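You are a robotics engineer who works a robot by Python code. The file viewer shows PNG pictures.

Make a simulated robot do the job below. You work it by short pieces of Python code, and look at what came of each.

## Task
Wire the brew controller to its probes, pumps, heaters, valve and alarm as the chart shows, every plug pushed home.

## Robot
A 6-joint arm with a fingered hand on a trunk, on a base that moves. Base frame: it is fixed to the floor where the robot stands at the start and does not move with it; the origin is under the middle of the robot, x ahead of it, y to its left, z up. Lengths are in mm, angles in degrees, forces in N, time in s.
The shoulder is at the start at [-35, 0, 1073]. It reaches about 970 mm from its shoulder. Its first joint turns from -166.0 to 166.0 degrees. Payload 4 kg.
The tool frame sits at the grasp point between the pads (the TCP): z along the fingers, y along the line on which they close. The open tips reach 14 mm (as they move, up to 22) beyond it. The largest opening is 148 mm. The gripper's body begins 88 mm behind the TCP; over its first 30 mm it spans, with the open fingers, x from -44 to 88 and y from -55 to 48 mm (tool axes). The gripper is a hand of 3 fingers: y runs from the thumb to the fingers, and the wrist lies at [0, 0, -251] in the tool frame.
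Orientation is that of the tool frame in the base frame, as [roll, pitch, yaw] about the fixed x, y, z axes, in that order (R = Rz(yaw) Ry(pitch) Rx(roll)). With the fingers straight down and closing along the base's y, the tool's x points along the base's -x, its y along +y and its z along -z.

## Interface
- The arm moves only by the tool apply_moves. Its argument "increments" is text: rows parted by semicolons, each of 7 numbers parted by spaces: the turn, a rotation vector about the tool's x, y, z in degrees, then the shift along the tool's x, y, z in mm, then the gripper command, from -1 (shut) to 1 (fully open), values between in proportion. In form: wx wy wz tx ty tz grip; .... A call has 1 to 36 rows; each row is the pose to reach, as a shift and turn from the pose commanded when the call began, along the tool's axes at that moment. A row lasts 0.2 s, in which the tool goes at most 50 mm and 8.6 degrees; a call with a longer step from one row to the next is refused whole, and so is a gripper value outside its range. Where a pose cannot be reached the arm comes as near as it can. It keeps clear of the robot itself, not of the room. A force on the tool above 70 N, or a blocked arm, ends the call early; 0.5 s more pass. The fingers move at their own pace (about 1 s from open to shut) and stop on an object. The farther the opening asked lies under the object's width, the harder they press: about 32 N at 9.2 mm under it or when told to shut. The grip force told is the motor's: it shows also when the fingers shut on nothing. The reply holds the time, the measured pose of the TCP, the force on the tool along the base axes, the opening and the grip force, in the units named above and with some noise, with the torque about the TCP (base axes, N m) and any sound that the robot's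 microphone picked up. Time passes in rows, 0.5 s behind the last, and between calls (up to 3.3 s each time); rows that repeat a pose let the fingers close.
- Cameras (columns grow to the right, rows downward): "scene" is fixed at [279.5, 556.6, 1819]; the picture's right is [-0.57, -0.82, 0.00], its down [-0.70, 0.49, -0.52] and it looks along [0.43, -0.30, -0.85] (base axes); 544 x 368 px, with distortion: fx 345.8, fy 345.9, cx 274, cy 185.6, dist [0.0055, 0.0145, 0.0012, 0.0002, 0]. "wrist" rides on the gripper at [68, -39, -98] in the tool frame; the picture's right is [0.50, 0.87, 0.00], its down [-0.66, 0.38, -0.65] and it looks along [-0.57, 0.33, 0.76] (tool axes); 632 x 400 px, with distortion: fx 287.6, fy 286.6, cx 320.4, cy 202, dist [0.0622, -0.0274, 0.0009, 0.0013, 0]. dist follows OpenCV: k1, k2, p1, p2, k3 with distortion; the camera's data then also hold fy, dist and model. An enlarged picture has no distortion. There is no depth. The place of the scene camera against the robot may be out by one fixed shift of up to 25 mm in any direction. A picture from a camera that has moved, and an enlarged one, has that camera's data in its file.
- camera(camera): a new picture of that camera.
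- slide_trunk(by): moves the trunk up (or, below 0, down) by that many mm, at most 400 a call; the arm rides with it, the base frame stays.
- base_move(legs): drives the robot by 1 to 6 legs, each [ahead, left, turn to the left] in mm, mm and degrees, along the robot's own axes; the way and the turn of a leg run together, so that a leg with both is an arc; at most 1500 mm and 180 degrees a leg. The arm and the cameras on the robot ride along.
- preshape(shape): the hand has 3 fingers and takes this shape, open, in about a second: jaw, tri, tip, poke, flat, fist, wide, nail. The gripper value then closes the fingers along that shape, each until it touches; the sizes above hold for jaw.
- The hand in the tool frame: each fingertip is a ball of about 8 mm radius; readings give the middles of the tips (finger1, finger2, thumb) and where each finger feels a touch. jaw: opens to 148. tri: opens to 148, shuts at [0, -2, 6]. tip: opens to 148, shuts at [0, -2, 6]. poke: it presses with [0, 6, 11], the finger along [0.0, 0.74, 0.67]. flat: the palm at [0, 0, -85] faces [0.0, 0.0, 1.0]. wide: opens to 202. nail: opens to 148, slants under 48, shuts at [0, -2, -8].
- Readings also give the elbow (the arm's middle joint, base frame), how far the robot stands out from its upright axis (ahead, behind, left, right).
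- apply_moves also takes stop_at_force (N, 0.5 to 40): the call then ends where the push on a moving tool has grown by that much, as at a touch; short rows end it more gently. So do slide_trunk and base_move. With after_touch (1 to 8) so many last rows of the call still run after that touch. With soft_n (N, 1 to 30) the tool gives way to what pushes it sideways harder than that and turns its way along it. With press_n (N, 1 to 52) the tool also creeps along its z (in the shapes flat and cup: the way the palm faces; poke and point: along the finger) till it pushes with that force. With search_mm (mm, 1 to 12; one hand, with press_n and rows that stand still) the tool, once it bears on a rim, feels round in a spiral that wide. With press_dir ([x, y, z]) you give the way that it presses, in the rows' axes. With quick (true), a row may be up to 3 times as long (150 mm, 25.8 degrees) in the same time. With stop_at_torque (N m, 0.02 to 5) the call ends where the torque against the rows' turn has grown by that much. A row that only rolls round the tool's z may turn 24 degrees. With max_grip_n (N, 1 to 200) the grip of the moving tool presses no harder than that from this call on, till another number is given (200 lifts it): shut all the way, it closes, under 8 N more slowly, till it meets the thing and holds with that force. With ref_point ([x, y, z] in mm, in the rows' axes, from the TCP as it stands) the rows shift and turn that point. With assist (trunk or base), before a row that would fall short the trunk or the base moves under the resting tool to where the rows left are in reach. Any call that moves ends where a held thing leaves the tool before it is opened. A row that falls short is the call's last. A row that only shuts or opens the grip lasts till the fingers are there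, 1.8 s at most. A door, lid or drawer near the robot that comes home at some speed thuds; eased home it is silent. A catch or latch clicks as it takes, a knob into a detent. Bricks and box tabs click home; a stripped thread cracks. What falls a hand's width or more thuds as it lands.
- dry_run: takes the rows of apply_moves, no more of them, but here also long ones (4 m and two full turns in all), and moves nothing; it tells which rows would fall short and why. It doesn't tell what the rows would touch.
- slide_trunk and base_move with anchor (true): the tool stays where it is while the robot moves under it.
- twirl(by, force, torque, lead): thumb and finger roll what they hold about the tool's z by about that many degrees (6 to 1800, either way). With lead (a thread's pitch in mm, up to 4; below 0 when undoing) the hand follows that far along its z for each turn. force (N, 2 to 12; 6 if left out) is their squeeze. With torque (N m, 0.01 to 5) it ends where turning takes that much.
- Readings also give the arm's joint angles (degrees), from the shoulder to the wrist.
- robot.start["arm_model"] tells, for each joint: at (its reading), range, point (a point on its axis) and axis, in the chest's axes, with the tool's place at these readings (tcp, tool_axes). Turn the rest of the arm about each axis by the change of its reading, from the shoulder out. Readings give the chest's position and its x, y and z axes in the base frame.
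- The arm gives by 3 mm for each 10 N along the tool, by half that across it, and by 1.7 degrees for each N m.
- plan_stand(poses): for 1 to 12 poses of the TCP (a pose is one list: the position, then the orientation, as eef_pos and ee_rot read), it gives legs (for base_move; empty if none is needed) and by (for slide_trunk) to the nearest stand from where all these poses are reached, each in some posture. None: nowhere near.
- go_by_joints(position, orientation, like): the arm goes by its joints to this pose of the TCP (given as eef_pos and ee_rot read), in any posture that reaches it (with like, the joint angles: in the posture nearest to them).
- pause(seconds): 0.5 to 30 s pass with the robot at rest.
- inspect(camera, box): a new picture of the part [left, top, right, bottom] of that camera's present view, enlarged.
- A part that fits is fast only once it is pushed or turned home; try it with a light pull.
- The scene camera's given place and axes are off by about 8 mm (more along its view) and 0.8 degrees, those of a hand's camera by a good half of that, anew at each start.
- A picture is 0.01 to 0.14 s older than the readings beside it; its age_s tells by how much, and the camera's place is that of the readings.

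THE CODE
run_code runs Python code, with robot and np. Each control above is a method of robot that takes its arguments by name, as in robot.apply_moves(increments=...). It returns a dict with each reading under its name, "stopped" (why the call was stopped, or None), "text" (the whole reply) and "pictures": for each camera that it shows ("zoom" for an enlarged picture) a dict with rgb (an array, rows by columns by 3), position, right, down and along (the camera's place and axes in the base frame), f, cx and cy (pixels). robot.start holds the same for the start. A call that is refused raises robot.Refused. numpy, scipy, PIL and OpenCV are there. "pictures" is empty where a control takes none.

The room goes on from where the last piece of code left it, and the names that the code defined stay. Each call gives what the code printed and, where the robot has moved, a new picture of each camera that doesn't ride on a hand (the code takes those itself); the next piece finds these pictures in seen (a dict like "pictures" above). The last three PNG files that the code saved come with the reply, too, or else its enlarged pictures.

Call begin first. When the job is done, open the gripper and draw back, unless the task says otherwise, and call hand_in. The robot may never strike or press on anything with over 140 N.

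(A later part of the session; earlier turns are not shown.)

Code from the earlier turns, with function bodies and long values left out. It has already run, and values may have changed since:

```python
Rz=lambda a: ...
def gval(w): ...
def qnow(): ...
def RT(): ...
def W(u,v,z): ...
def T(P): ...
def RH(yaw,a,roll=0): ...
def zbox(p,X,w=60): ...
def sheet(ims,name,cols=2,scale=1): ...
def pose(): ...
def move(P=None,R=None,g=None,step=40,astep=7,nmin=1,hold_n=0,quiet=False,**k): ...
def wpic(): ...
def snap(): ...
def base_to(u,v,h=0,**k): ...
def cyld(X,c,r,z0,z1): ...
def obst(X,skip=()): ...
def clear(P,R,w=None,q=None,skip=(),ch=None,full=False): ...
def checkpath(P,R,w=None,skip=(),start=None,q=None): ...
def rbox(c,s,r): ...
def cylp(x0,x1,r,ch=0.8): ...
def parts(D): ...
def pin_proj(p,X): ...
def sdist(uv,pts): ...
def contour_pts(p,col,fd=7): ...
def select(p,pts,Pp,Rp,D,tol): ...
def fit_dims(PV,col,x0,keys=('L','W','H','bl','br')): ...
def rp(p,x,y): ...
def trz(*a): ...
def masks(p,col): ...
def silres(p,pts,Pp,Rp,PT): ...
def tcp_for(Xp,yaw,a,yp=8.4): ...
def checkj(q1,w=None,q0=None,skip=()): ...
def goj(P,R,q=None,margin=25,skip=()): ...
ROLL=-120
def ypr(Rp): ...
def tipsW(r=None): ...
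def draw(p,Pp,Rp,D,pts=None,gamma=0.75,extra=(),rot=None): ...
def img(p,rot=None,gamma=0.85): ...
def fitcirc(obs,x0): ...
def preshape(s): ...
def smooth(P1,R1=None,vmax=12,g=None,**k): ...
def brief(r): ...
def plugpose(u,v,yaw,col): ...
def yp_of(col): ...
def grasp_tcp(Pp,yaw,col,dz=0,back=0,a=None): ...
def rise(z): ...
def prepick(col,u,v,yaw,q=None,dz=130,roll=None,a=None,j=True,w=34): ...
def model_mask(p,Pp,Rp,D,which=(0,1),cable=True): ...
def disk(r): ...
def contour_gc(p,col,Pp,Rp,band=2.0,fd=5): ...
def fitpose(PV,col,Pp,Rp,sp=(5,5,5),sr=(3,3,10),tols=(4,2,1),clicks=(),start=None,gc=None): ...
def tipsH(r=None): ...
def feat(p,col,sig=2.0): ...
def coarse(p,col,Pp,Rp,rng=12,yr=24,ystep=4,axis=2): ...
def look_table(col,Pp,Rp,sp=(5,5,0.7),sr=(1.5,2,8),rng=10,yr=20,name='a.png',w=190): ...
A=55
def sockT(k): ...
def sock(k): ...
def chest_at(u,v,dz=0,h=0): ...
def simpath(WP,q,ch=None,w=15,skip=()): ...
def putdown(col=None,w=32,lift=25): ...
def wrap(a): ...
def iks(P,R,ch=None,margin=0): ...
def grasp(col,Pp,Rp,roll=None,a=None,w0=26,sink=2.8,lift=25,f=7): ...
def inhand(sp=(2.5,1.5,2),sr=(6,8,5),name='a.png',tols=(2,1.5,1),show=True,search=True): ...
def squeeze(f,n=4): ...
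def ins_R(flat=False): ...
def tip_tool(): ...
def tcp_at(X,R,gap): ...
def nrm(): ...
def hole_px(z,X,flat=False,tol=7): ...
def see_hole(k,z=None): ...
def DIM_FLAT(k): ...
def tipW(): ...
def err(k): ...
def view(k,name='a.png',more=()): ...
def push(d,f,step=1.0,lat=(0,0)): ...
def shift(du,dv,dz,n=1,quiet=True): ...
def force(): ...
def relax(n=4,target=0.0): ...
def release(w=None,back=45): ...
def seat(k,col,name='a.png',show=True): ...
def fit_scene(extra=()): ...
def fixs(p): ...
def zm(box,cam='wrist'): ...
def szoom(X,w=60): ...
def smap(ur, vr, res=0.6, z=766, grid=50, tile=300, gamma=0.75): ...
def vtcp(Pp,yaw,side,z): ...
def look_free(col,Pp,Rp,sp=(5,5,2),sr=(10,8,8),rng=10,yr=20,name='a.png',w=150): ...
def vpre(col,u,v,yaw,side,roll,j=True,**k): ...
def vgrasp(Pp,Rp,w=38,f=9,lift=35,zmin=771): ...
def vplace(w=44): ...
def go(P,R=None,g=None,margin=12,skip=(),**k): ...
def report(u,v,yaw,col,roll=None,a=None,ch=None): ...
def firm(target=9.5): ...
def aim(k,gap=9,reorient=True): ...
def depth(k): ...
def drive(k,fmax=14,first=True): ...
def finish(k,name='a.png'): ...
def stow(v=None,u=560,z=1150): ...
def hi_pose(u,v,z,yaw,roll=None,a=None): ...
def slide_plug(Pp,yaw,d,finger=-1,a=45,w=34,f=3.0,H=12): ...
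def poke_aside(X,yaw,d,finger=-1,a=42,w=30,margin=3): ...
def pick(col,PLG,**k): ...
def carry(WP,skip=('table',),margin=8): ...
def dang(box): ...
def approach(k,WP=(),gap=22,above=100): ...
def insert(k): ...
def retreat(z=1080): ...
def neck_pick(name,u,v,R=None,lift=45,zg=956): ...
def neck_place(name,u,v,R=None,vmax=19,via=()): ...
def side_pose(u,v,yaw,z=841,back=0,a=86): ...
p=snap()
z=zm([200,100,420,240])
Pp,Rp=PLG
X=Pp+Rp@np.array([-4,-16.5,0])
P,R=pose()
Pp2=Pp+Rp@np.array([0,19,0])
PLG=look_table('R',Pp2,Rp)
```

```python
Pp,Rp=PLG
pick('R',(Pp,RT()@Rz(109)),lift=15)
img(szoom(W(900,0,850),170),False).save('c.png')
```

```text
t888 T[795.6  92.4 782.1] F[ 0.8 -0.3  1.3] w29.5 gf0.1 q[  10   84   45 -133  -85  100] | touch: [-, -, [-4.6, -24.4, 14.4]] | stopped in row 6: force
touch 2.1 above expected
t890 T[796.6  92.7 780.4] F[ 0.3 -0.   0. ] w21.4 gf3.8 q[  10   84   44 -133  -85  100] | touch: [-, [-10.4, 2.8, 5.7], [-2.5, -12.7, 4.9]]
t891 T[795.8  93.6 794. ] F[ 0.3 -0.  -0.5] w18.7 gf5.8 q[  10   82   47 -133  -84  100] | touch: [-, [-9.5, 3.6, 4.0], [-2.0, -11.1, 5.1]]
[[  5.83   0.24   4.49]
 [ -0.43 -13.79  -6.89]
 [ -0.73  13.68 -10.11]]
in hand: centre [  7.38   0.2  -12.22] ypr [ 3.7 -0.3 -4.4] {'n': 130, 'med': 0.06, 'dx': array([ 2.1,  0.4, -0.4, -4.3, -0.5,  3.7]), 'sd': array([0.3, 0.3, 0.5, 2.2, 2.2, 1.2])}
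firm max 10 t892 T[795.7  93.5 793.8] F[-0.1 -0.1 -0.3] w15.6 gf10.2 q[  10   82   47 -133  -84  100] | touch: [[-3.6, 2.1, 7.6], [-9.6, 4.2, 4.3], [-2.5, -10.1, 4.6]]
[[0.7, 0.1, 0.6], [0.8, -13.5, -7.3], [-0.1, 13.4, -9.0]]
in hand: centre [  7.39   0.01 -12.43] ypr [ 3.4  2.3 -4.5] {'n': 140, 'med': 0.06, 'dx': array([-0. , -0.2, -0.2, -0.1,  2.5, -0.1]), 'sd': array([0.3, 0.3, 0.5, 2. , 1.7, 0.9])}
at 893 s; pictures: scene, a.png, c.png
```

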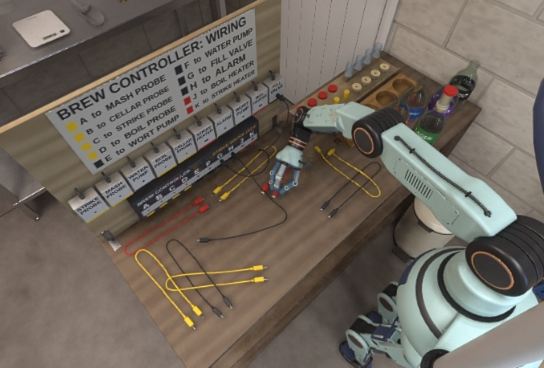

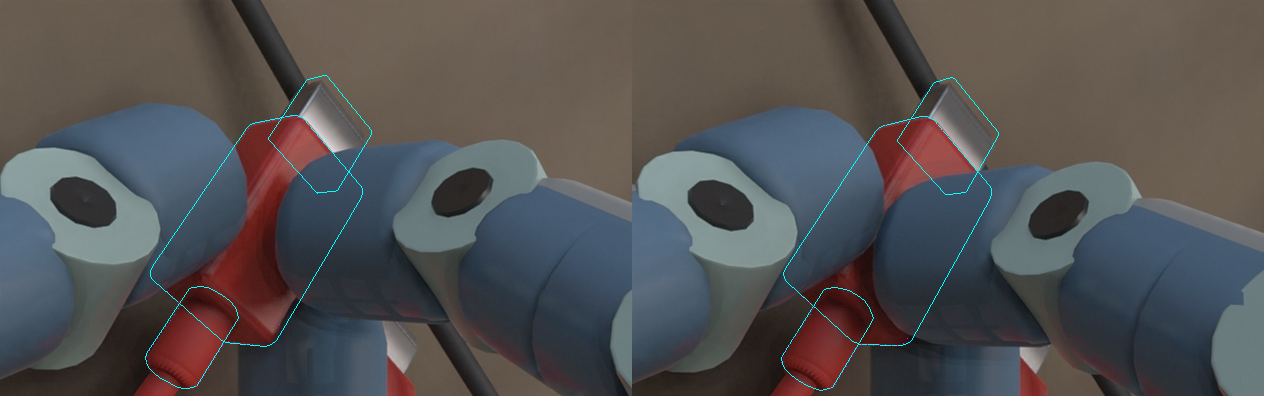

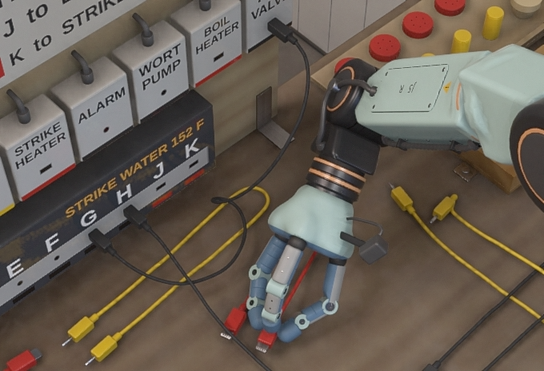

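```python
P,R=pose()
carry([(W(790,62,815),RH(105,A,ROLL)),(W(750,30,930),RH(70,A,ROLL)),(W(690,10,1120),RH(30,A,ROLL)),(W(660,0,1190),RH(20,A,ROLL))])
img(szoom(W(780,20,900),230),False).save('c.png')
p=snap(); img(p,False).save('b.png')
```

```text
{'q': [[14, 76, 55, -132, -82, 97], [21, 46, 104, -106, -61, 89], [21, 3, 138, -80, -41, 103], [21, -13, 141, -90, -33, 125]], 'worst': (69.2, 'panel'), 'm5': 33, 'dq': 11, 'err': 0.0}
t900 T[ 661.    -1.2 1189.2] F[ 0.5 -0.5 -0.3] w14.4 gf9.9 q[ 21 -13 141 -90 -33 125] | touch: [-, [-9.5, 2.5, 5.4], [-2.7, -10.7, 6.2]]
at 901 s; pictures: scene, c.png, b.png
```

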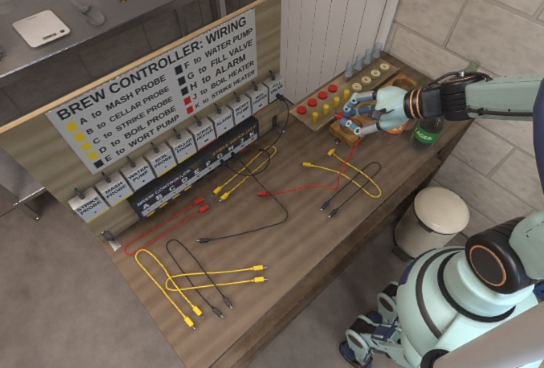

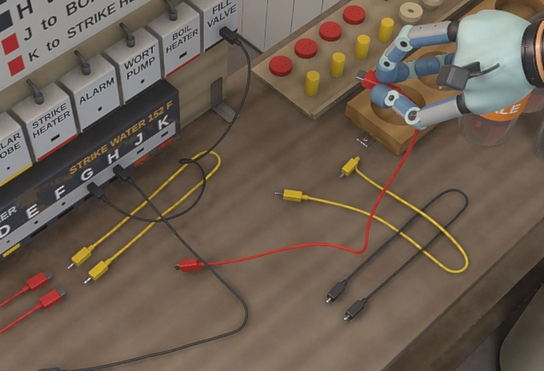

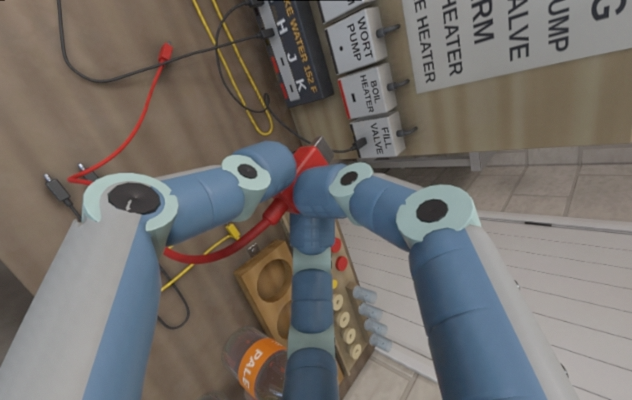

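```python
carry([(W(640,-55,1240),RH(25,A,ROLL))])
img(szoom(W(780,20,900),230),False).save('c.png')
smap((560,1000),(-280,250),0.5).save('a.png')
```

```text
{'q': [[36, -14, 133, -108, -52, 134]], 'worst': (347.7, 'board'), 'm5': 39, 'dq': 8, 'err': 0.0}
t902 T[ 639.7  -55.3 1239.9] F[ 0.5 -0.1  0.3] w14.1 gf9.8 q[  37  -15  132 -109  -52  135] | touch: [[-5.3, 3.6, 8.4], [-10.3, 3.5, 5.4], [-2.7, -11.3, 6.3]]
at 904 s; pictures: scene, c.png, a.png
```

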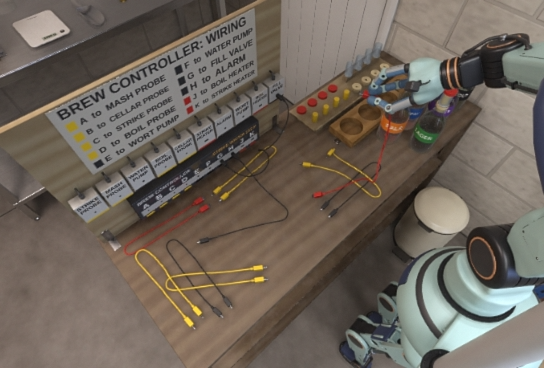

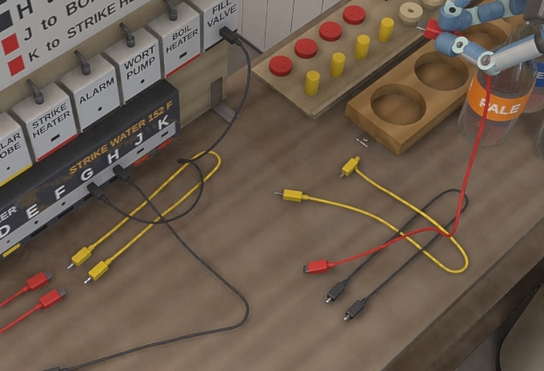

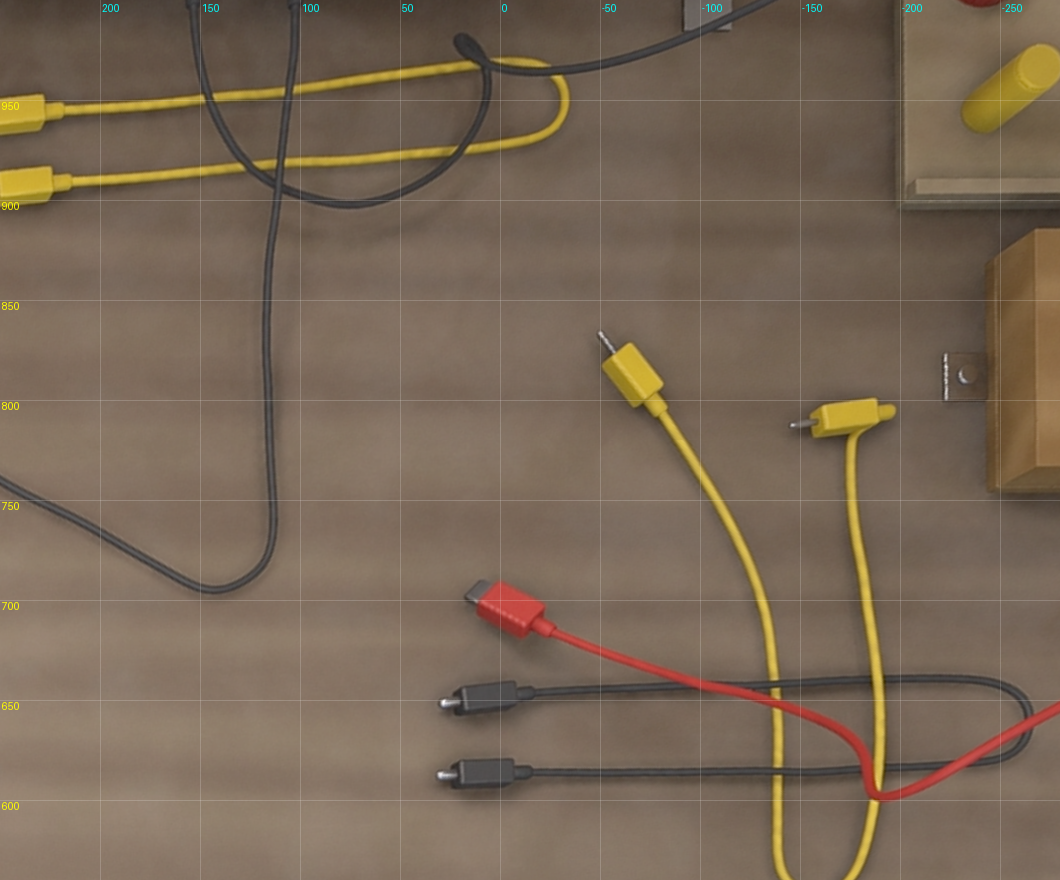

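```python
approach('J',[(W(690,-125,1130),RH(15,A,ROLL)),(W(790,-100,1030),RH(15,A,ROLL)),(W(860,20,960),RH(5,A,ROLL))])
smap((560,1000),(-280,250),0.6).save('a.png')
```

```text
{'q': [[37, 5, 134, -83, -42, 108], [25, 26, 123, -59, -39, 89], [2, 37, 117, -10, -34, 64], [-7, 46, 102, 13, -31, 58], [-7, 60, 94, 11, -36, 60]], 'worst': (30.7, 'panel'), 'm5': 31, 'dq': 9, 'err': 0.0}
t912 T[943.6  79.9 841.6] F[ 0.7 -0.2  0.2] w15.3 gf10.1 q[ -7  60  94  10 -36  60] | touch: [[-4.9, 1.0, 6.2], [-10.1, 2.6, 4.9], [-3.2, -10.3, 4.7]]
in hand: centre [  7.87  -0.08 -12.87] ypr [ 2.1 -1.8 -0.8] {'n': 114, 'med': 0.05, 'dx': array([ 0.5, -0.1, -0.4,  3.7, -4. , -1.5]), 'sd': array([0.4, 0.4, 0.6, 2.1, 2. , 1.1])}
hole J [ 0.   -0.89 -0.31] area 49.3
at 913 s; pictures: scene, b.png, a.png
```

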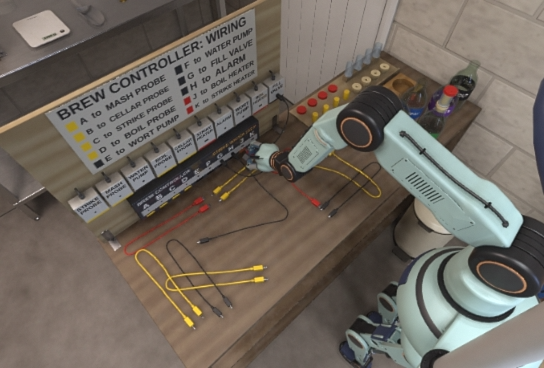

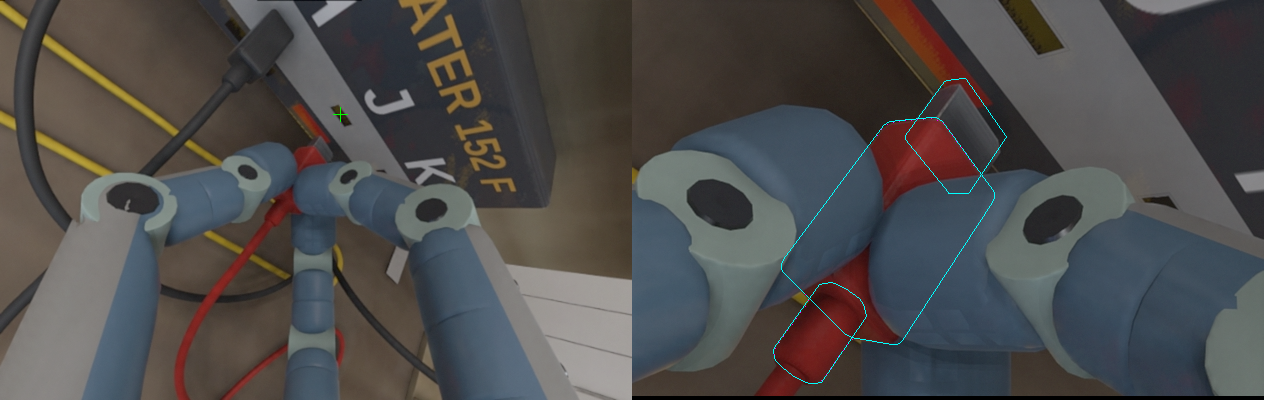

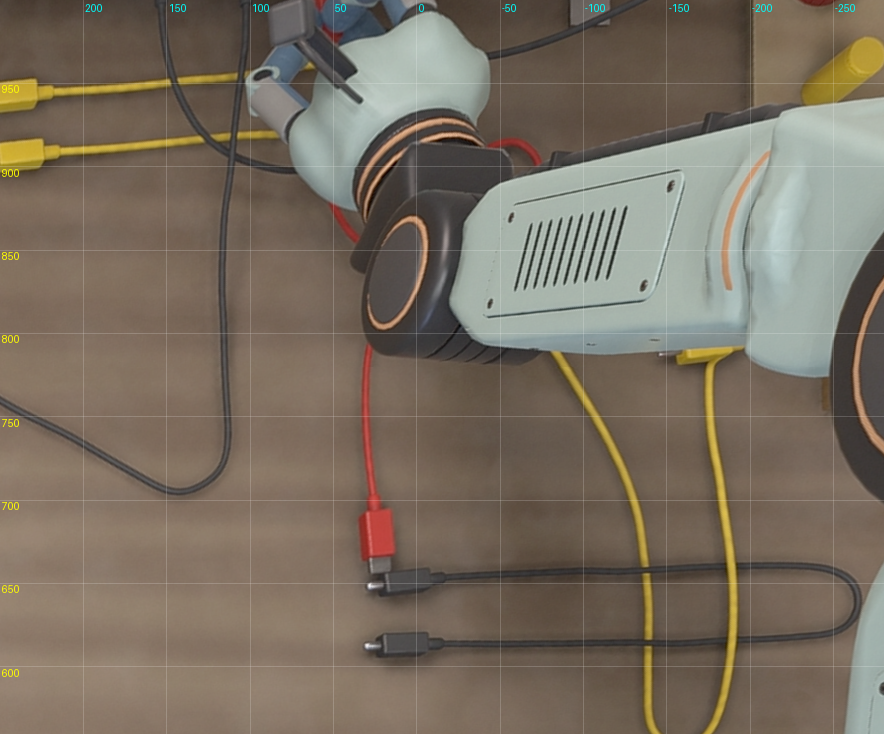

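```python
ok=insert('J'); print(ok)
```

```text
in hand: centre [  7.83  -0.04 -12.85] ypr [ 2.1 -1.6 -1.5] {'n': 120, 'med': 0.05, 'dx': array([-0. ,  0. ,  0. , -0.7,  0.1, -0. ]), 'sd': array([0.3, 0.3, 0.4, 1.8, 1.2, 0.7])}
hole J [ 0.   -0.62  0.11] area 43.0
aim err [8.53 0.31 0.44]
t918 T[968.1  80.9 843.6] F[-0.1  0.8 -0.7] w15.7 gf9.8 q[ -7  61  87  16 -26  51] | touch: [[-5.3, 2.0, 5.8], [-10.0, 2.7, 4.7], [-2.5, -11.6, 4.7]] | stopped in row 13: force
touch d4.0 ; d4.4 F2.6/0.2/0.0 ; d3.5 F5.0/0.4/-0.1 ; d5.9 F5.7/0.8/0.7 ; d5.7 F7.5/0.2/0.8 ; d6.2 F10.6/-0.1/1.3 ; d8.0 F12.1/0.9/0.9 ; d10.3 F9.9/0.7/0.3 : snap ; d11.9 F11.6/-0.3/0.8
pull [ 2.9  0.1 -0.6] depth 10.2
t933 T[938.8  80.2 871.4] F[-0.2 -0.3  0.7] w34.7 gf0.1 q[ -7  55  95  16 -28  52]
seat gap -0.4 [ 0.5  1.2 -2.5] {'n': 294, 'med': 0.09, 'dx': array([ 0.4, -0.5, -0.2, -2.5,  1.2,  0.2]), 'sd': array([0.3, 0.2, 0.4, 1.2, 1. , 0.5])}
True
at 934 s; pictures: scene, a.png
```

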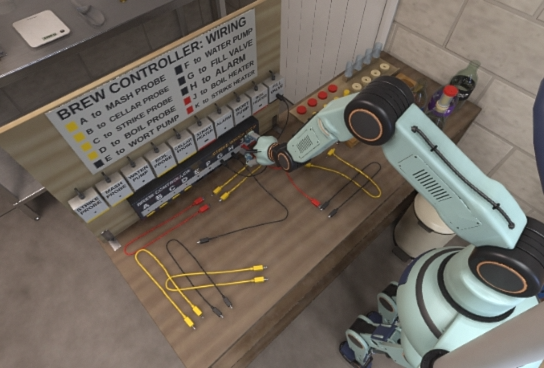

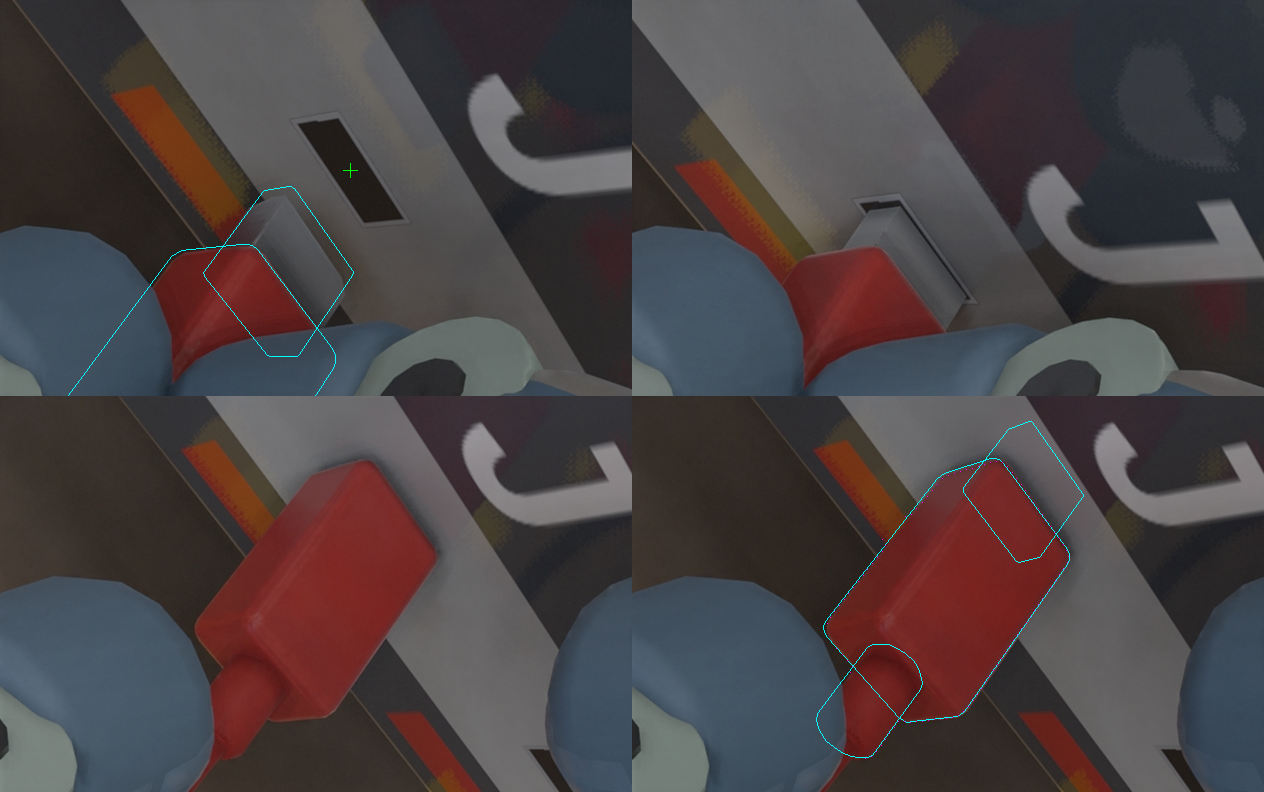

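```python
retreat(); stow()
smap((540,1000),(-280,450),0.55).save('a.png')
```

```text
goj [51. 19. 90.  4. 68.  8.] (96.8, 'lager') t939 T[ 559.7 -368.3 1150. ] F[0.  0.3 0.7] w34.2 gf0.0 q[51 19 90  4 68  8]
at 939 s; pictures: scene, a.png
```

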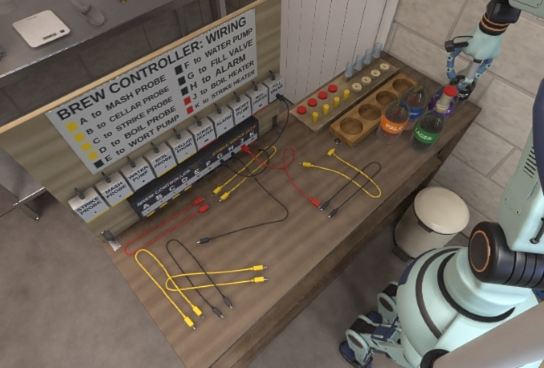

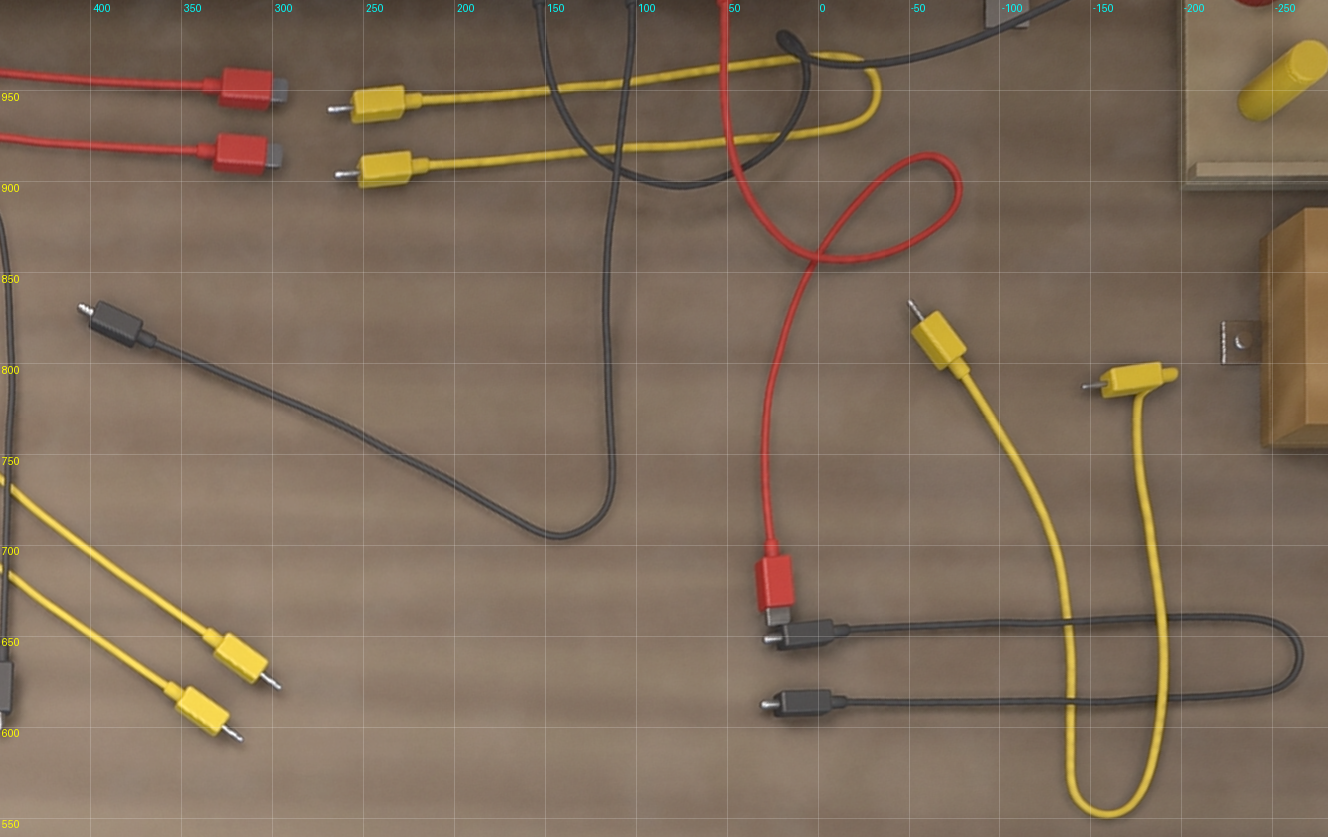

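```python
print([j['range'] for j in robot.start['arm_model']['joints']] if 'joints' in robot.start['arm_model'] else robot.start['arm_model'])
report(679.5,24,183,'R')
for side in (1,-1):
    for roll in (0,120,-120):
        out=[]
        for u,v,yaw in((679.5,24,183),(730,50,60)):
            Pp,Rp=plugpose(u,v,yaw,'R'); out.append([q.round().astype(int).tolist() for q in iks(vtcp(Pp,yaw,side,780),RH(yaw+90*side,0,roll)) if q[4]>0])
        print(side,roll,out)
```

```text
{'at': [-7.98, -10.07, 0.0, 103.84, -1.38, 76.62, -81.82], 'range': [[-164.0, 164.0], [-84.0, 118.0], [0.0, 0.0], [2.0, 147.0], [-164.0, 164.0], [-115.0, 115.0], [-172.0, 172.0]], 'point': [[30.0, 0.0, -167.5], [30.0, 0.0, 0.0], [10.6, -2.7, 110.6], [2.3, -3.9, 375.3], [114.0, 11.8, 406.0], [346.2, 44.3, 390.5], [358.0, 44.3, 321.5]], 'axis': [[0.0, 0.0, -1.0], [-0.1388, 0.9903, 0.0], [0.0, 0.0, 0.0], [-0.1388, 0.9903, 0.0], [0.9882, 0.1385, -0.0657], [-0.1403, 0.9898, -0.024], [0.1686, 0.0, -0.9857]], 'slides': [False, False, False, False, False, False, False], 'tcp': [388.5, 44.3, 143.4], 'tool_axes': [[-0.9857, 0.0, -0.1686], [0.0, 1.0, 0.0], [0.1686, 0.0, -0.9857]]}
150 [  -1.   70.   47.   -1.  113. -121.] {'panel': 25, 'board': 45}
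0 [  -1.   88.   34.   -1.  108. -121.] {'panel': 32, 'board': 60}
1 0 [[[-1, 49, 110, 0, 17, -91]], [[-3, 53, 98, -1, 25, 34]]]
1 120 [[[-1, 49, 110, 0, 17, 29]], [[-3, 53, 98, -1, 25, 154]]]
1 -120 [[[-1, 49, 110, 0, 17, 149]], [[-3, 53, 98, -1, 25, -86]]]
-1 0 [[[0, 49, 110, 0, 17, 88]], [[-4, 52, 99, -1, 23, -145]]]
-1 120 [[[0, 49, 110, 0, 17, -152]], [[-4, 52, 99, -1, 23, -25]]]
-1 -120 [[[0, 49, 110, 0, 17, -32]], [[-4, 52, 99, -1, 24, 95]]]
at 939 s; pictures: none, as the robot has not moved
```

```python
move(g=gval(34),hold_n=1,quiet=True)
P=W(640,24,960); R=RH(183,45,ROLL); S=iks(P,R); print(S)
goj(P,R,S[0])
Pp,Rp=plugpose(679.5,24,183,'R'); R=RH(183,A,ROLL)
go(grasp_tcp(Pp,183,'R',70,0),R,quiet=True)
go(grasp_tcp(Pp,183,'R',20,10),R,skip=('table',),margin=5,step=25)
PLG=look_table('R',Pp,Rp)
```

```text
[array([  -1.42,   48.81,   80.77,   -0.94,   90.56, -120.79])]
goj [  -1.   49.   81.   -1.   91. -121.] (94.8, 'lager') t942 T[640.5  24.3 959.8] F[ 0.5 -0.5 -0.8] w34.5 gf0.1 q[  -1   49   81   -1   91 -121]
t944 T[695.7  25.  800.3] F[-0.2  0.1  0.2] w34.5 gf0.0 q[  -1   89   30   -1  112 -121]
plug [677.75  23.86 765.92] [-174.6   -0.6   -0.3] {'n': 178, 'med': 0.06, 'dx': array([-0.2,  0.3,  0.4, -0.3, -0.6,  0.4]), 'sd': array([0.3, 0.3, 0.4, 1.1, 1.1, 0.7])} 0.72
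at 944 s; pictures: scene, a.png
```

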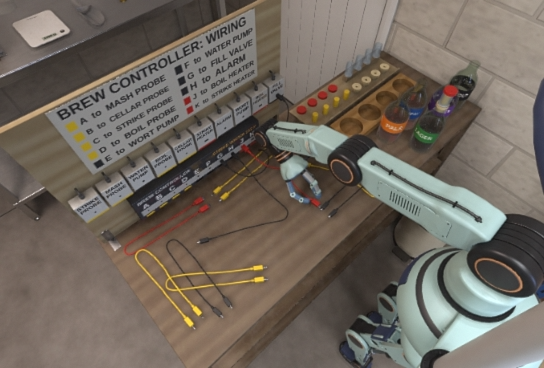

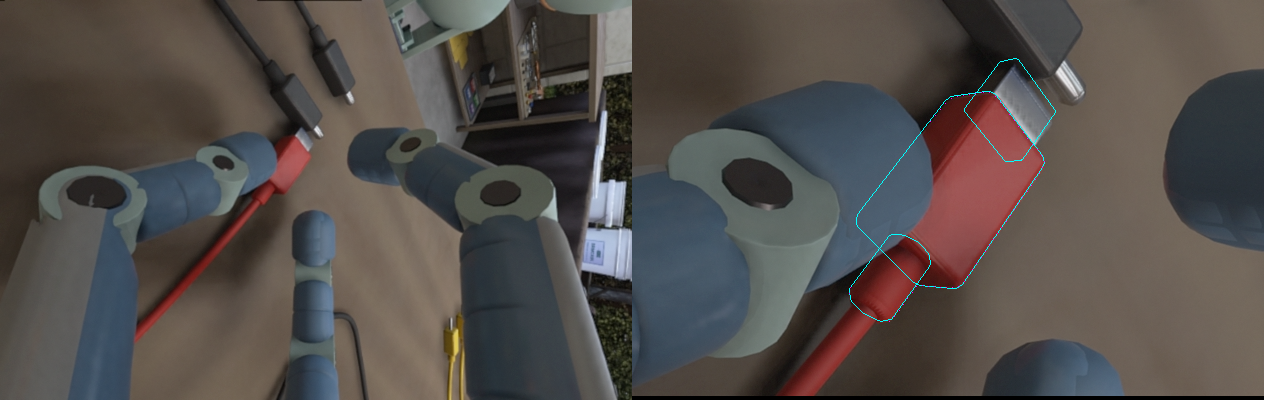

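```python
pick('R',PLG)
Ri=ins_R(True); Pk=tcp_at(sock('BOILH'),Ri,22)
print(iks(Pk,Ri)); print(iks(W(760,-10,1000),RH(0,A,ROLL)))
WP=[(W(690,24,880),RH(185,35,ROLL)),(W(720,24,950),RH(185,0,ROLL)),(W(740,30,960),RH(90,0,ROLL)),(W(760,10,970),RH(0,0,ROLL))]
print(simpath(WP,qnow(),skip=('table',)))
```

```text
t947 T[684.3  24.8 781.7] F[0.4 0.2 1.8] w29.9 gf0.1 q[  -2   87   36   -3  107 -122] | touch: [-, -, [-4.7, -24.2, 14.9]] | stopped in row 6: force
touch 1.7 above expected
t949 T[683.1  24.  779.1] F[ 0.7 -0.3  0.6] w23.6 gf5.6 q[  -2   88   35   -3  107 -122] | touch: [-, [-9.5, 2.6, 3.8], [-3.6, -10.7, 3.9]]
t950 T[682.4  24.4 804.3] F[ 0.   0.3 -0.1] w18.9 gf6.8 q[  -2   83   42   -3  105 -122] | touch: [-, [-9.1, 3.0, 4.9], [-2.8, -11.1, 5.1]]
[[  7.19   1.22   6.09]
 [  0.96 -13.02  -7.7 ]
 [ -0.9   13.35  -9.48]]
in hand: centre [  8.33  -0.78 -14.05] ypr [ 1.2 -1.3 -2.4] {'n': 142, 'med': 0.11, 'dx': array([ 3. , -0.6, -2.6, -2.1, -0.7,  1.2]), 'sd': array([0.3, 0.3, 0.5, 2.6, 2.2, 1.2])}
firm max 10 t952 T[682.4  24.4 804.3] F[-0.   0.2 -0.2] w16.5 gf9.7 q[  -2   83   41   -3  106 -122] | touch: [-, [-8.7, 3.5, 5.1], [-2.3, -10.4, 5.2]]
[[-0.2, -0.4, 2.0], [0.8, -11.9, -7.2], [-0.9, 13.3, -9.5]]
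in hand: centre [  8.48  -1.07 -13.44] ypr [ 1.4 -1.9 -3.4] {'n': 126, 'med': 0.08, 'dx': array([ 0.2, -0.3,  0.6, -1. , -0.6,  0.2]), 'sd': array([0.3, 0.3, 0.5, 2.3, 1.9, 1. ])}
[array([  3.56,  41.17,  99.53, -11.97, -18.97,  72.99])]
[array([  4.56,  24.19, 136.91,  -5.55, -41.04,  62.11])]
{'q': [[-2, 56, 75, -2, 79, -122], [-1, 31, 104, 0, 40, -124], [-1, 32, 100, 0, 43, -28], [1, 34, 95, 0, 47, 59]], 'worst': (46.4, 'panel'), 'm5': 40, 'dq': 11, 'err': 0.0}
at 952 s; pictures: scene, a.png
```

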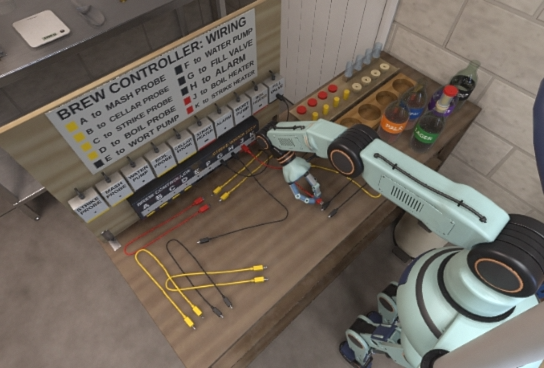

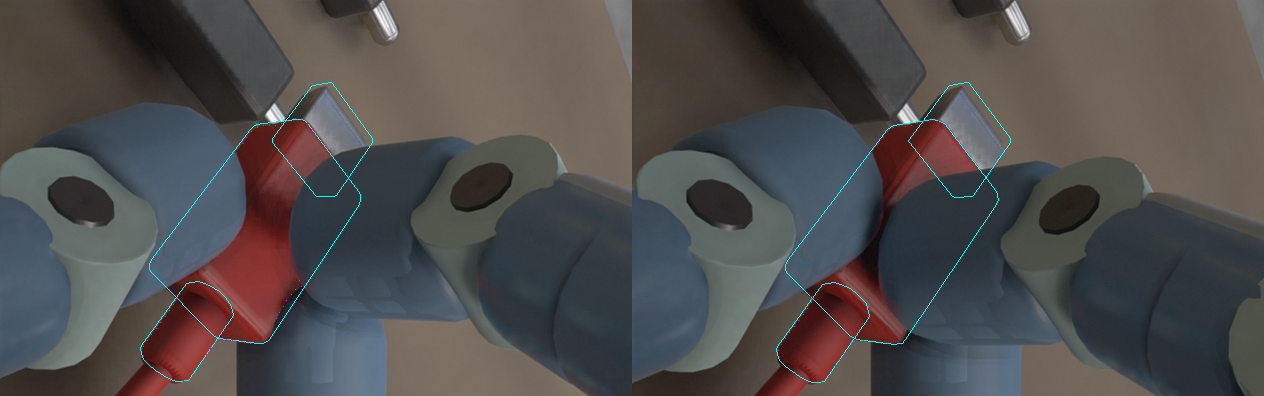

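```python
carry(WP)
P=W(790,-10,980); R=RH(0,A,ROLL); q=iks(P,R)[0]; goj(P,R,q)
img(szoom(W(850,20,900),200),False).save('c.png')
im=inhand()
```

```text
{'q': [[-2, 56, 75, -2, 79, -122], [-1, 31, 104, 0, 40, -124], [-1, 32, 100, 0, 43, -28], [1, 34, 95, 0, 47, 59]], 'worst': (46.4, 'panel'), 'm5': 40, 'dq': 11, 'err': 0.0}
t964 T[759.5   9.1 969.8] F[ 0.9 -0.4  0.7] w17.2 gf10.1 q[ 1 34 95  0 47 59] | touch: [-, [-10.0, 3.1, 5.4], [-3.0, -10.8, 4.5]]
goj [  4.  29. 131.  -5. -41.  62.] (163.3, 'panel') t966 T[789.8 -10.2 980.2] F[ 0.1 -0.3 -0.3] w16.9 gf10.9 q[  4  29 131  -5 -40  62] | touch: [-, [-10.0, 4.7, 5.4], [-2.6, -11.5, 4.8]]
in hand: centre [  8.62  -0.89 -13.61] ypr [ 0.8 -3.7 -0.9] {'n': 112, 'med': 0.08, 'dx': array([ 0.1,  0.2, -0.2,  2.5, -1.7, -0.7]), 'sd': array([0.4, 0.3, 0.6, 2.2, 2.1, 1.1])}
at 967 s; pictures: scene, c.png, a.png
```

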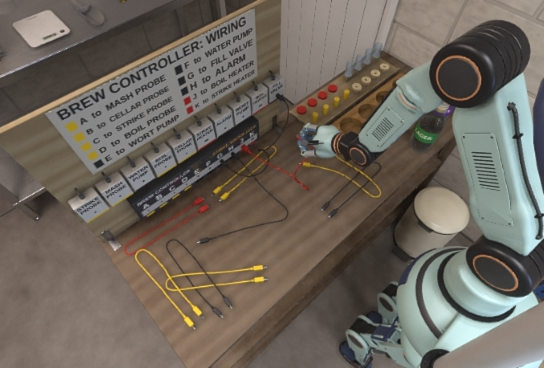

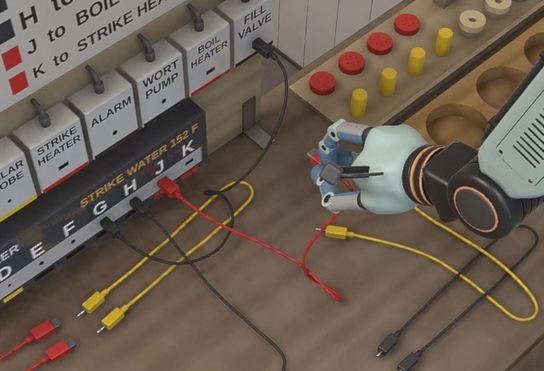

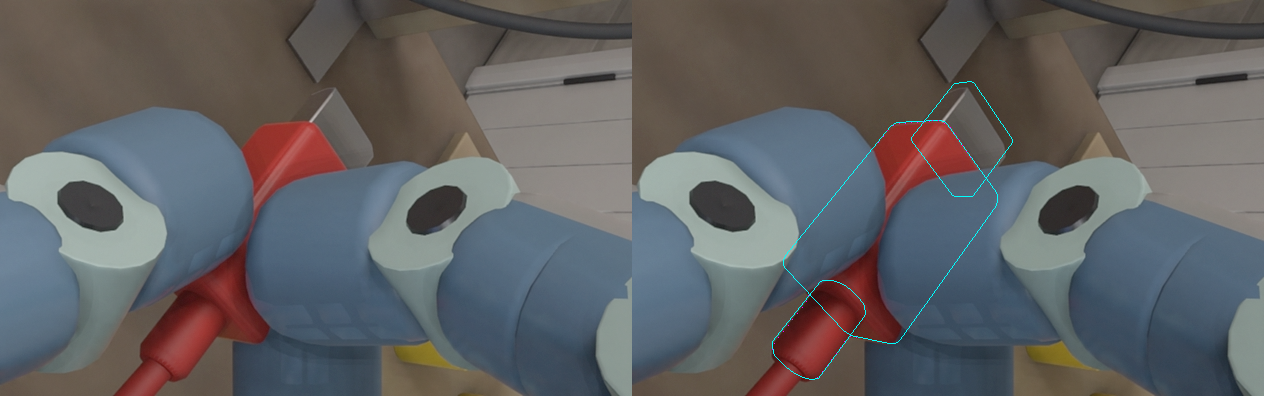

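```python
Ri=ins_R(True); print(iks(tcp_at(sock('BOILH'),Ri,-12),Ri))
approach('BOILH',above=15)
```

```text
[array([  2.84,  44.54,  90.35, -11.32, -11.27,  70.69])]
{'q': [[3, 38, 101, -9, -16, 68], [3, 41, 99, -9, -16, 68]], 'worst': (29.1, 'panel'), 'm5': 16, 'dq': 7, 'err': 0.0}
t970 T[942.8  -9.1 978.4] F[0.4 0.6 0.5] w16.9 gf9.8 q[  3  41  98  -9 -16  68] | touch: [-, [-9.4, 3.8, 5.1], [-3.6, -11.1, 5.4]]
in hand: centre [  8.62  -0.89 -13.61] ypr [ 0.8 -3.7 -0.9] {'n': 111, 'med': 0.06, 'dx': array([-0., -0.,  0., -0.,  0.,  0.]), 'sd': array([0.3, 0.3, 0.6, 2.3, 2.1, 1.2])}
hole BOILH [ 0.   -0.94 -0.28] area 48.3
at 970 s; pictures: scene, b.png
```

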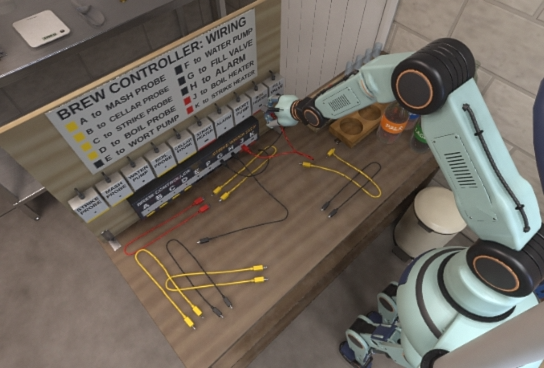

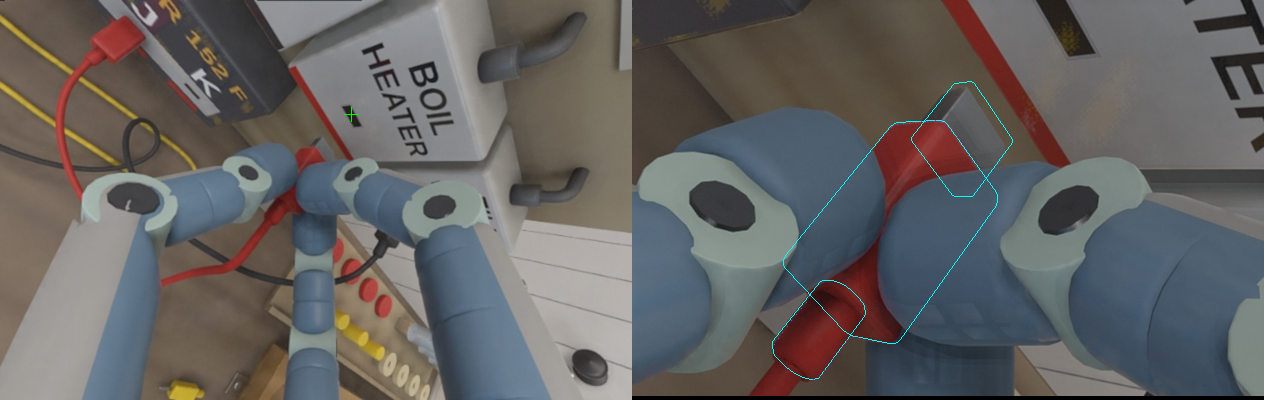

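```python
ok=insert('BOILH'); print(ok)
```

```text
in hand: centre [  8.51  -0.86 -13.59] ypr [ 0.8 -3.4 -1. ] {'n': 112, 'med': 0.05, 'dx': array([-0.1,  0. ,  0. , -0.2,  0.3,  0. ]), 'sd': array([0.2, 0.2, 0.4, 1.8, 1.3, 0.7])}
hole BOILH [ 0.   -0.25 -0.31] area 41.5
aim err [9.01 0.58 0.1 ]
t976 T[967.6  -8.6 981.2] F[-2.  -0.9  0. ] w18.1 gf10.0 q[  3  44  93 -10 -13  70] | touch: [-, [-9.6, 3.9, 4.5], [-2.8, -11.2, 4.9]] | stopped in row 14: force
touch d3.2 ; d2.9 F3.8/-1.1/0.2 ; d6.1 F5.2/-1.4/0.4 ; d6.8 F7.7/-0.2/1.2 ; d6.6 F8.9/0.6/1.3 ; d7.4 F10.3/0.5/1.7 ; d9.3 F11.9/1.5/1.8 ; d10.8 F9.4/-0.6/0.2 ; d12.4 F10.7/-0.3/0.9 : snap ; d13.4 F11.7/-0.8/0.9
pull [ 2.5 -0.8 -0.5] depth 11.7
t994 T[ 940.6  -10.4 1009.5] F[ 0.1 -0.2  0.3] w33.4 gf0.1 q[  3  38  99 -11 -13  70]
seat gap -0.4 [ 1.1  1.  -3.3] {'n': 301, 'med': 0.09, 'dx': array([ 0.4, -1.3, -0.3, -3.3,  1. ,  0.8]), 'sd': array([0.3, 0.2, 0.4, 1.2, 1. , 0.5])}
True
at 994 s; pictures: scene, a.png
```

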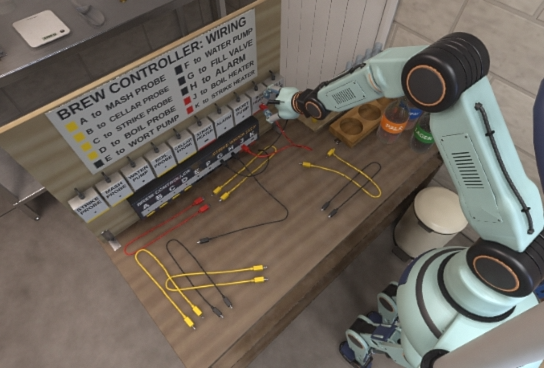

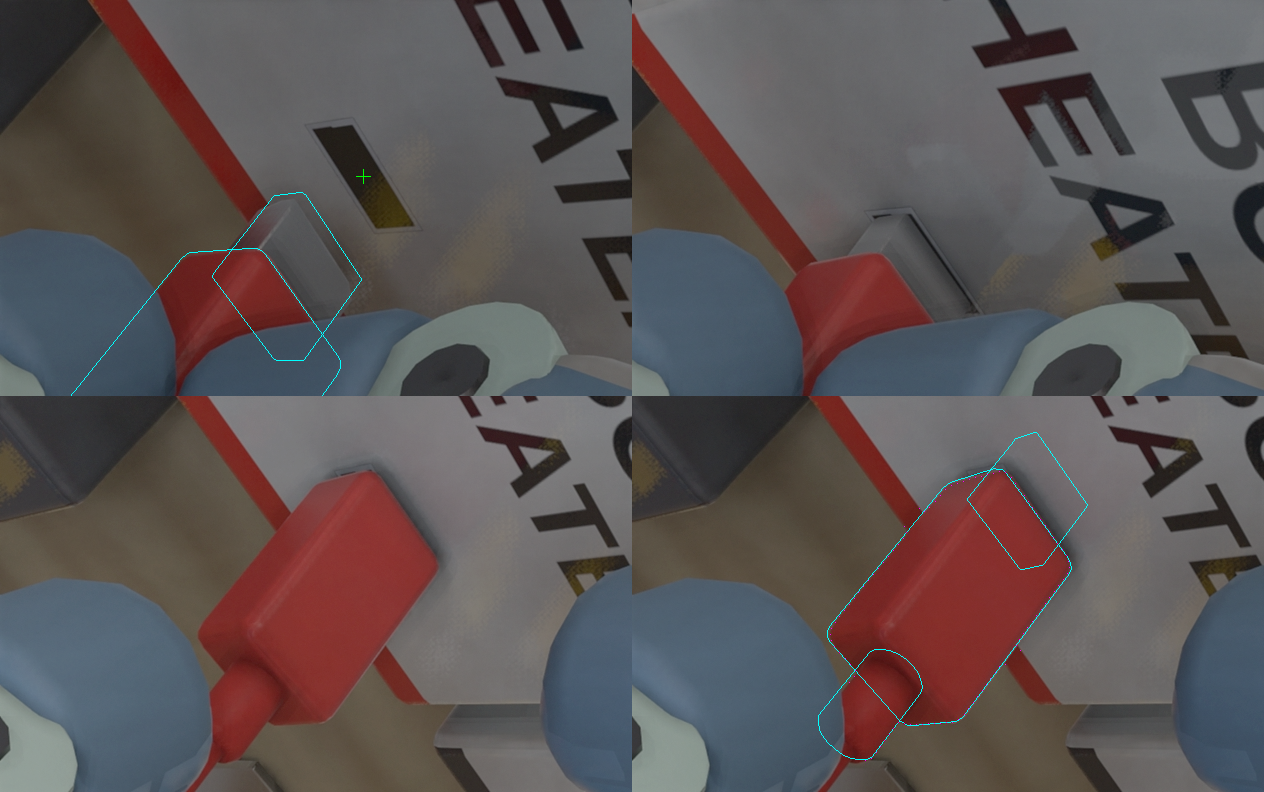

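```python
p=wpic(); ims=[img(zm(zbox(p,sock('BOILH'),70)),False,0.6)]; print(T(p['position']))
P,R=pose(); go(P+W(0,45,0),R,margin=5,quiet=True)
p=snap(); print(T(p['position']))
z=zm(zbox(p,sock('BOILH'),70)); ims.append(img(z,False,0.6))
ims.append(img(zm(zbox(p,sock('J'),60)),False,0.6)); ims.append(img(p,False))
sheet(ims,'a.png')
```

```text
[ 897.45   51.16 1097.8 ]
[ 897.63   96.38 1097.9 ]
at 996 s; pictures: scene, a.png
```

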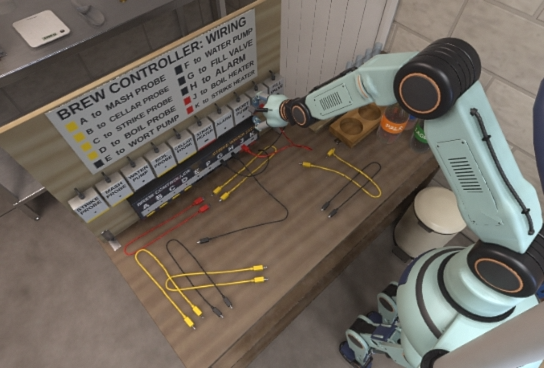

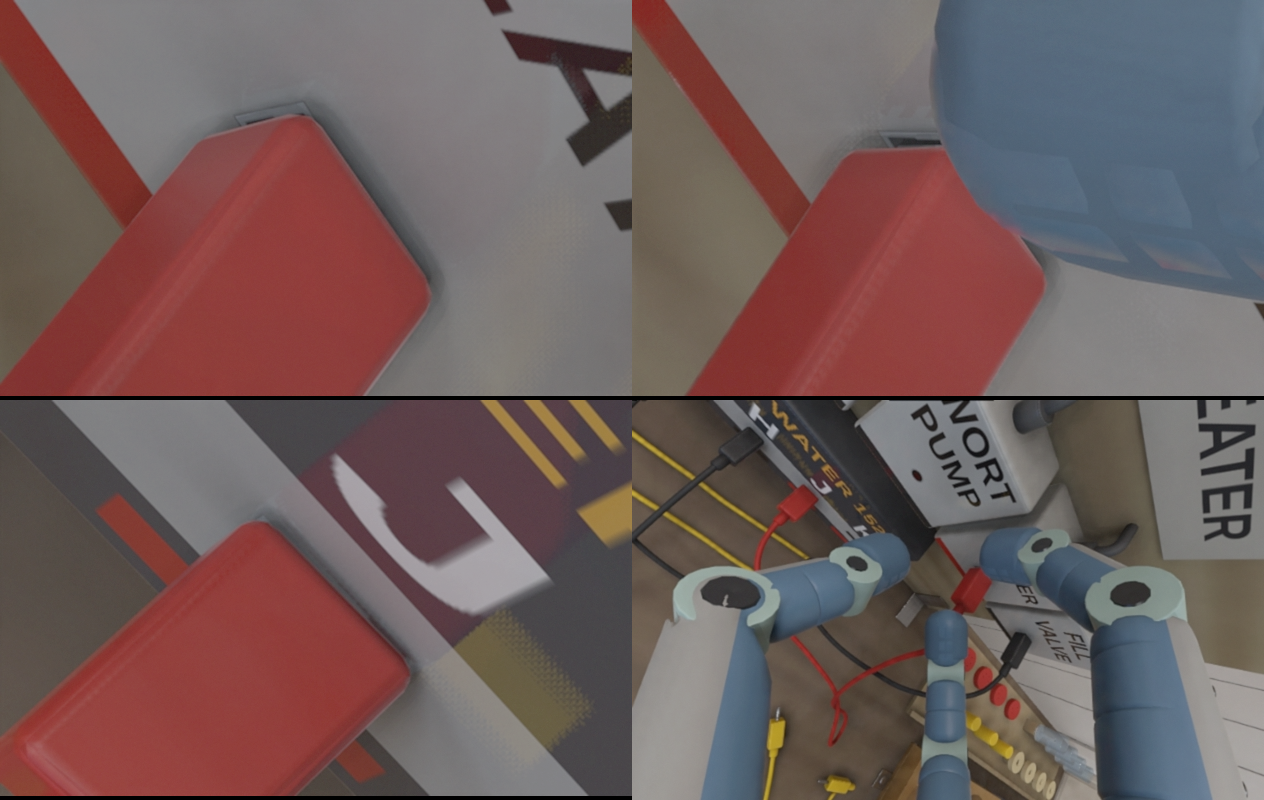

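```python
P,R=pose(); go(P+W(-60,0,90),R,margin=5,quiet=True); go(W(740,60,1100),RH(20,A,ROLL),quiet=True)
base_to(230,120)
report(821,387,65,'K')
print(iks(W(968,138,980),RH(0,A,ROLL)))
Pp,Rp=plugpose(821,387,65,'K')
print(simpath([(grasp_tcp(Pp,65,'K',130,15),RH(65,A,ROLL))],qnow()))
```

```text
base [231.1 127.2  -0.2] None t1000 T[ 741.1  168.9 1102.1] F[ 0.3 -0.5 -0.2] w33.4 gf0.1 q[  5   7 136 -46 -29  88]
150 [ -6.  47. 101.  99.  45. -87.] {}
150 [ -6.  47. 101. -81. -45.  93.] {}
0 [ -8.  68.  88. 108.  46. -98.] {}
0 [ -8.  68.  88. -72. -46.  82.] {}
[array([ -1.42,  44.06,  94.36,   3.64, -18.31,  57.22])]
{'q': [[-6, 50, 100, -79, -45, 91]], 'worst': (131.0, 'table'), 'm5': 32, 'dq': 6, 'err': 0.0}
at 1000 s; pictures: scene
```

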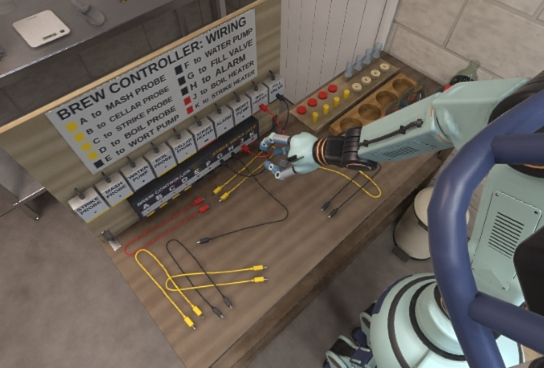

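```python
PLG=prepick('K',821,387,65,j=False)
```

```text
t1004 T[815.9 376.8 800.6] F[0.2 0.7 0.3] w34.3 gf0.2 q[ -7  64  92 -72 -46  82]
plug [820.47 387.56 766.89] [64.9 -0.9  0.6] {'n': 159, 'med': 0.08, 'dx': array([-0.9,  0.6,  1.2,  0.6, -0.9, -0.1]), 'sd': array([0.3, 0.3, 0.5, 1.2, 1.2, 0.6])} 0.54
at 1005 s; pictures: scene, a.png
```

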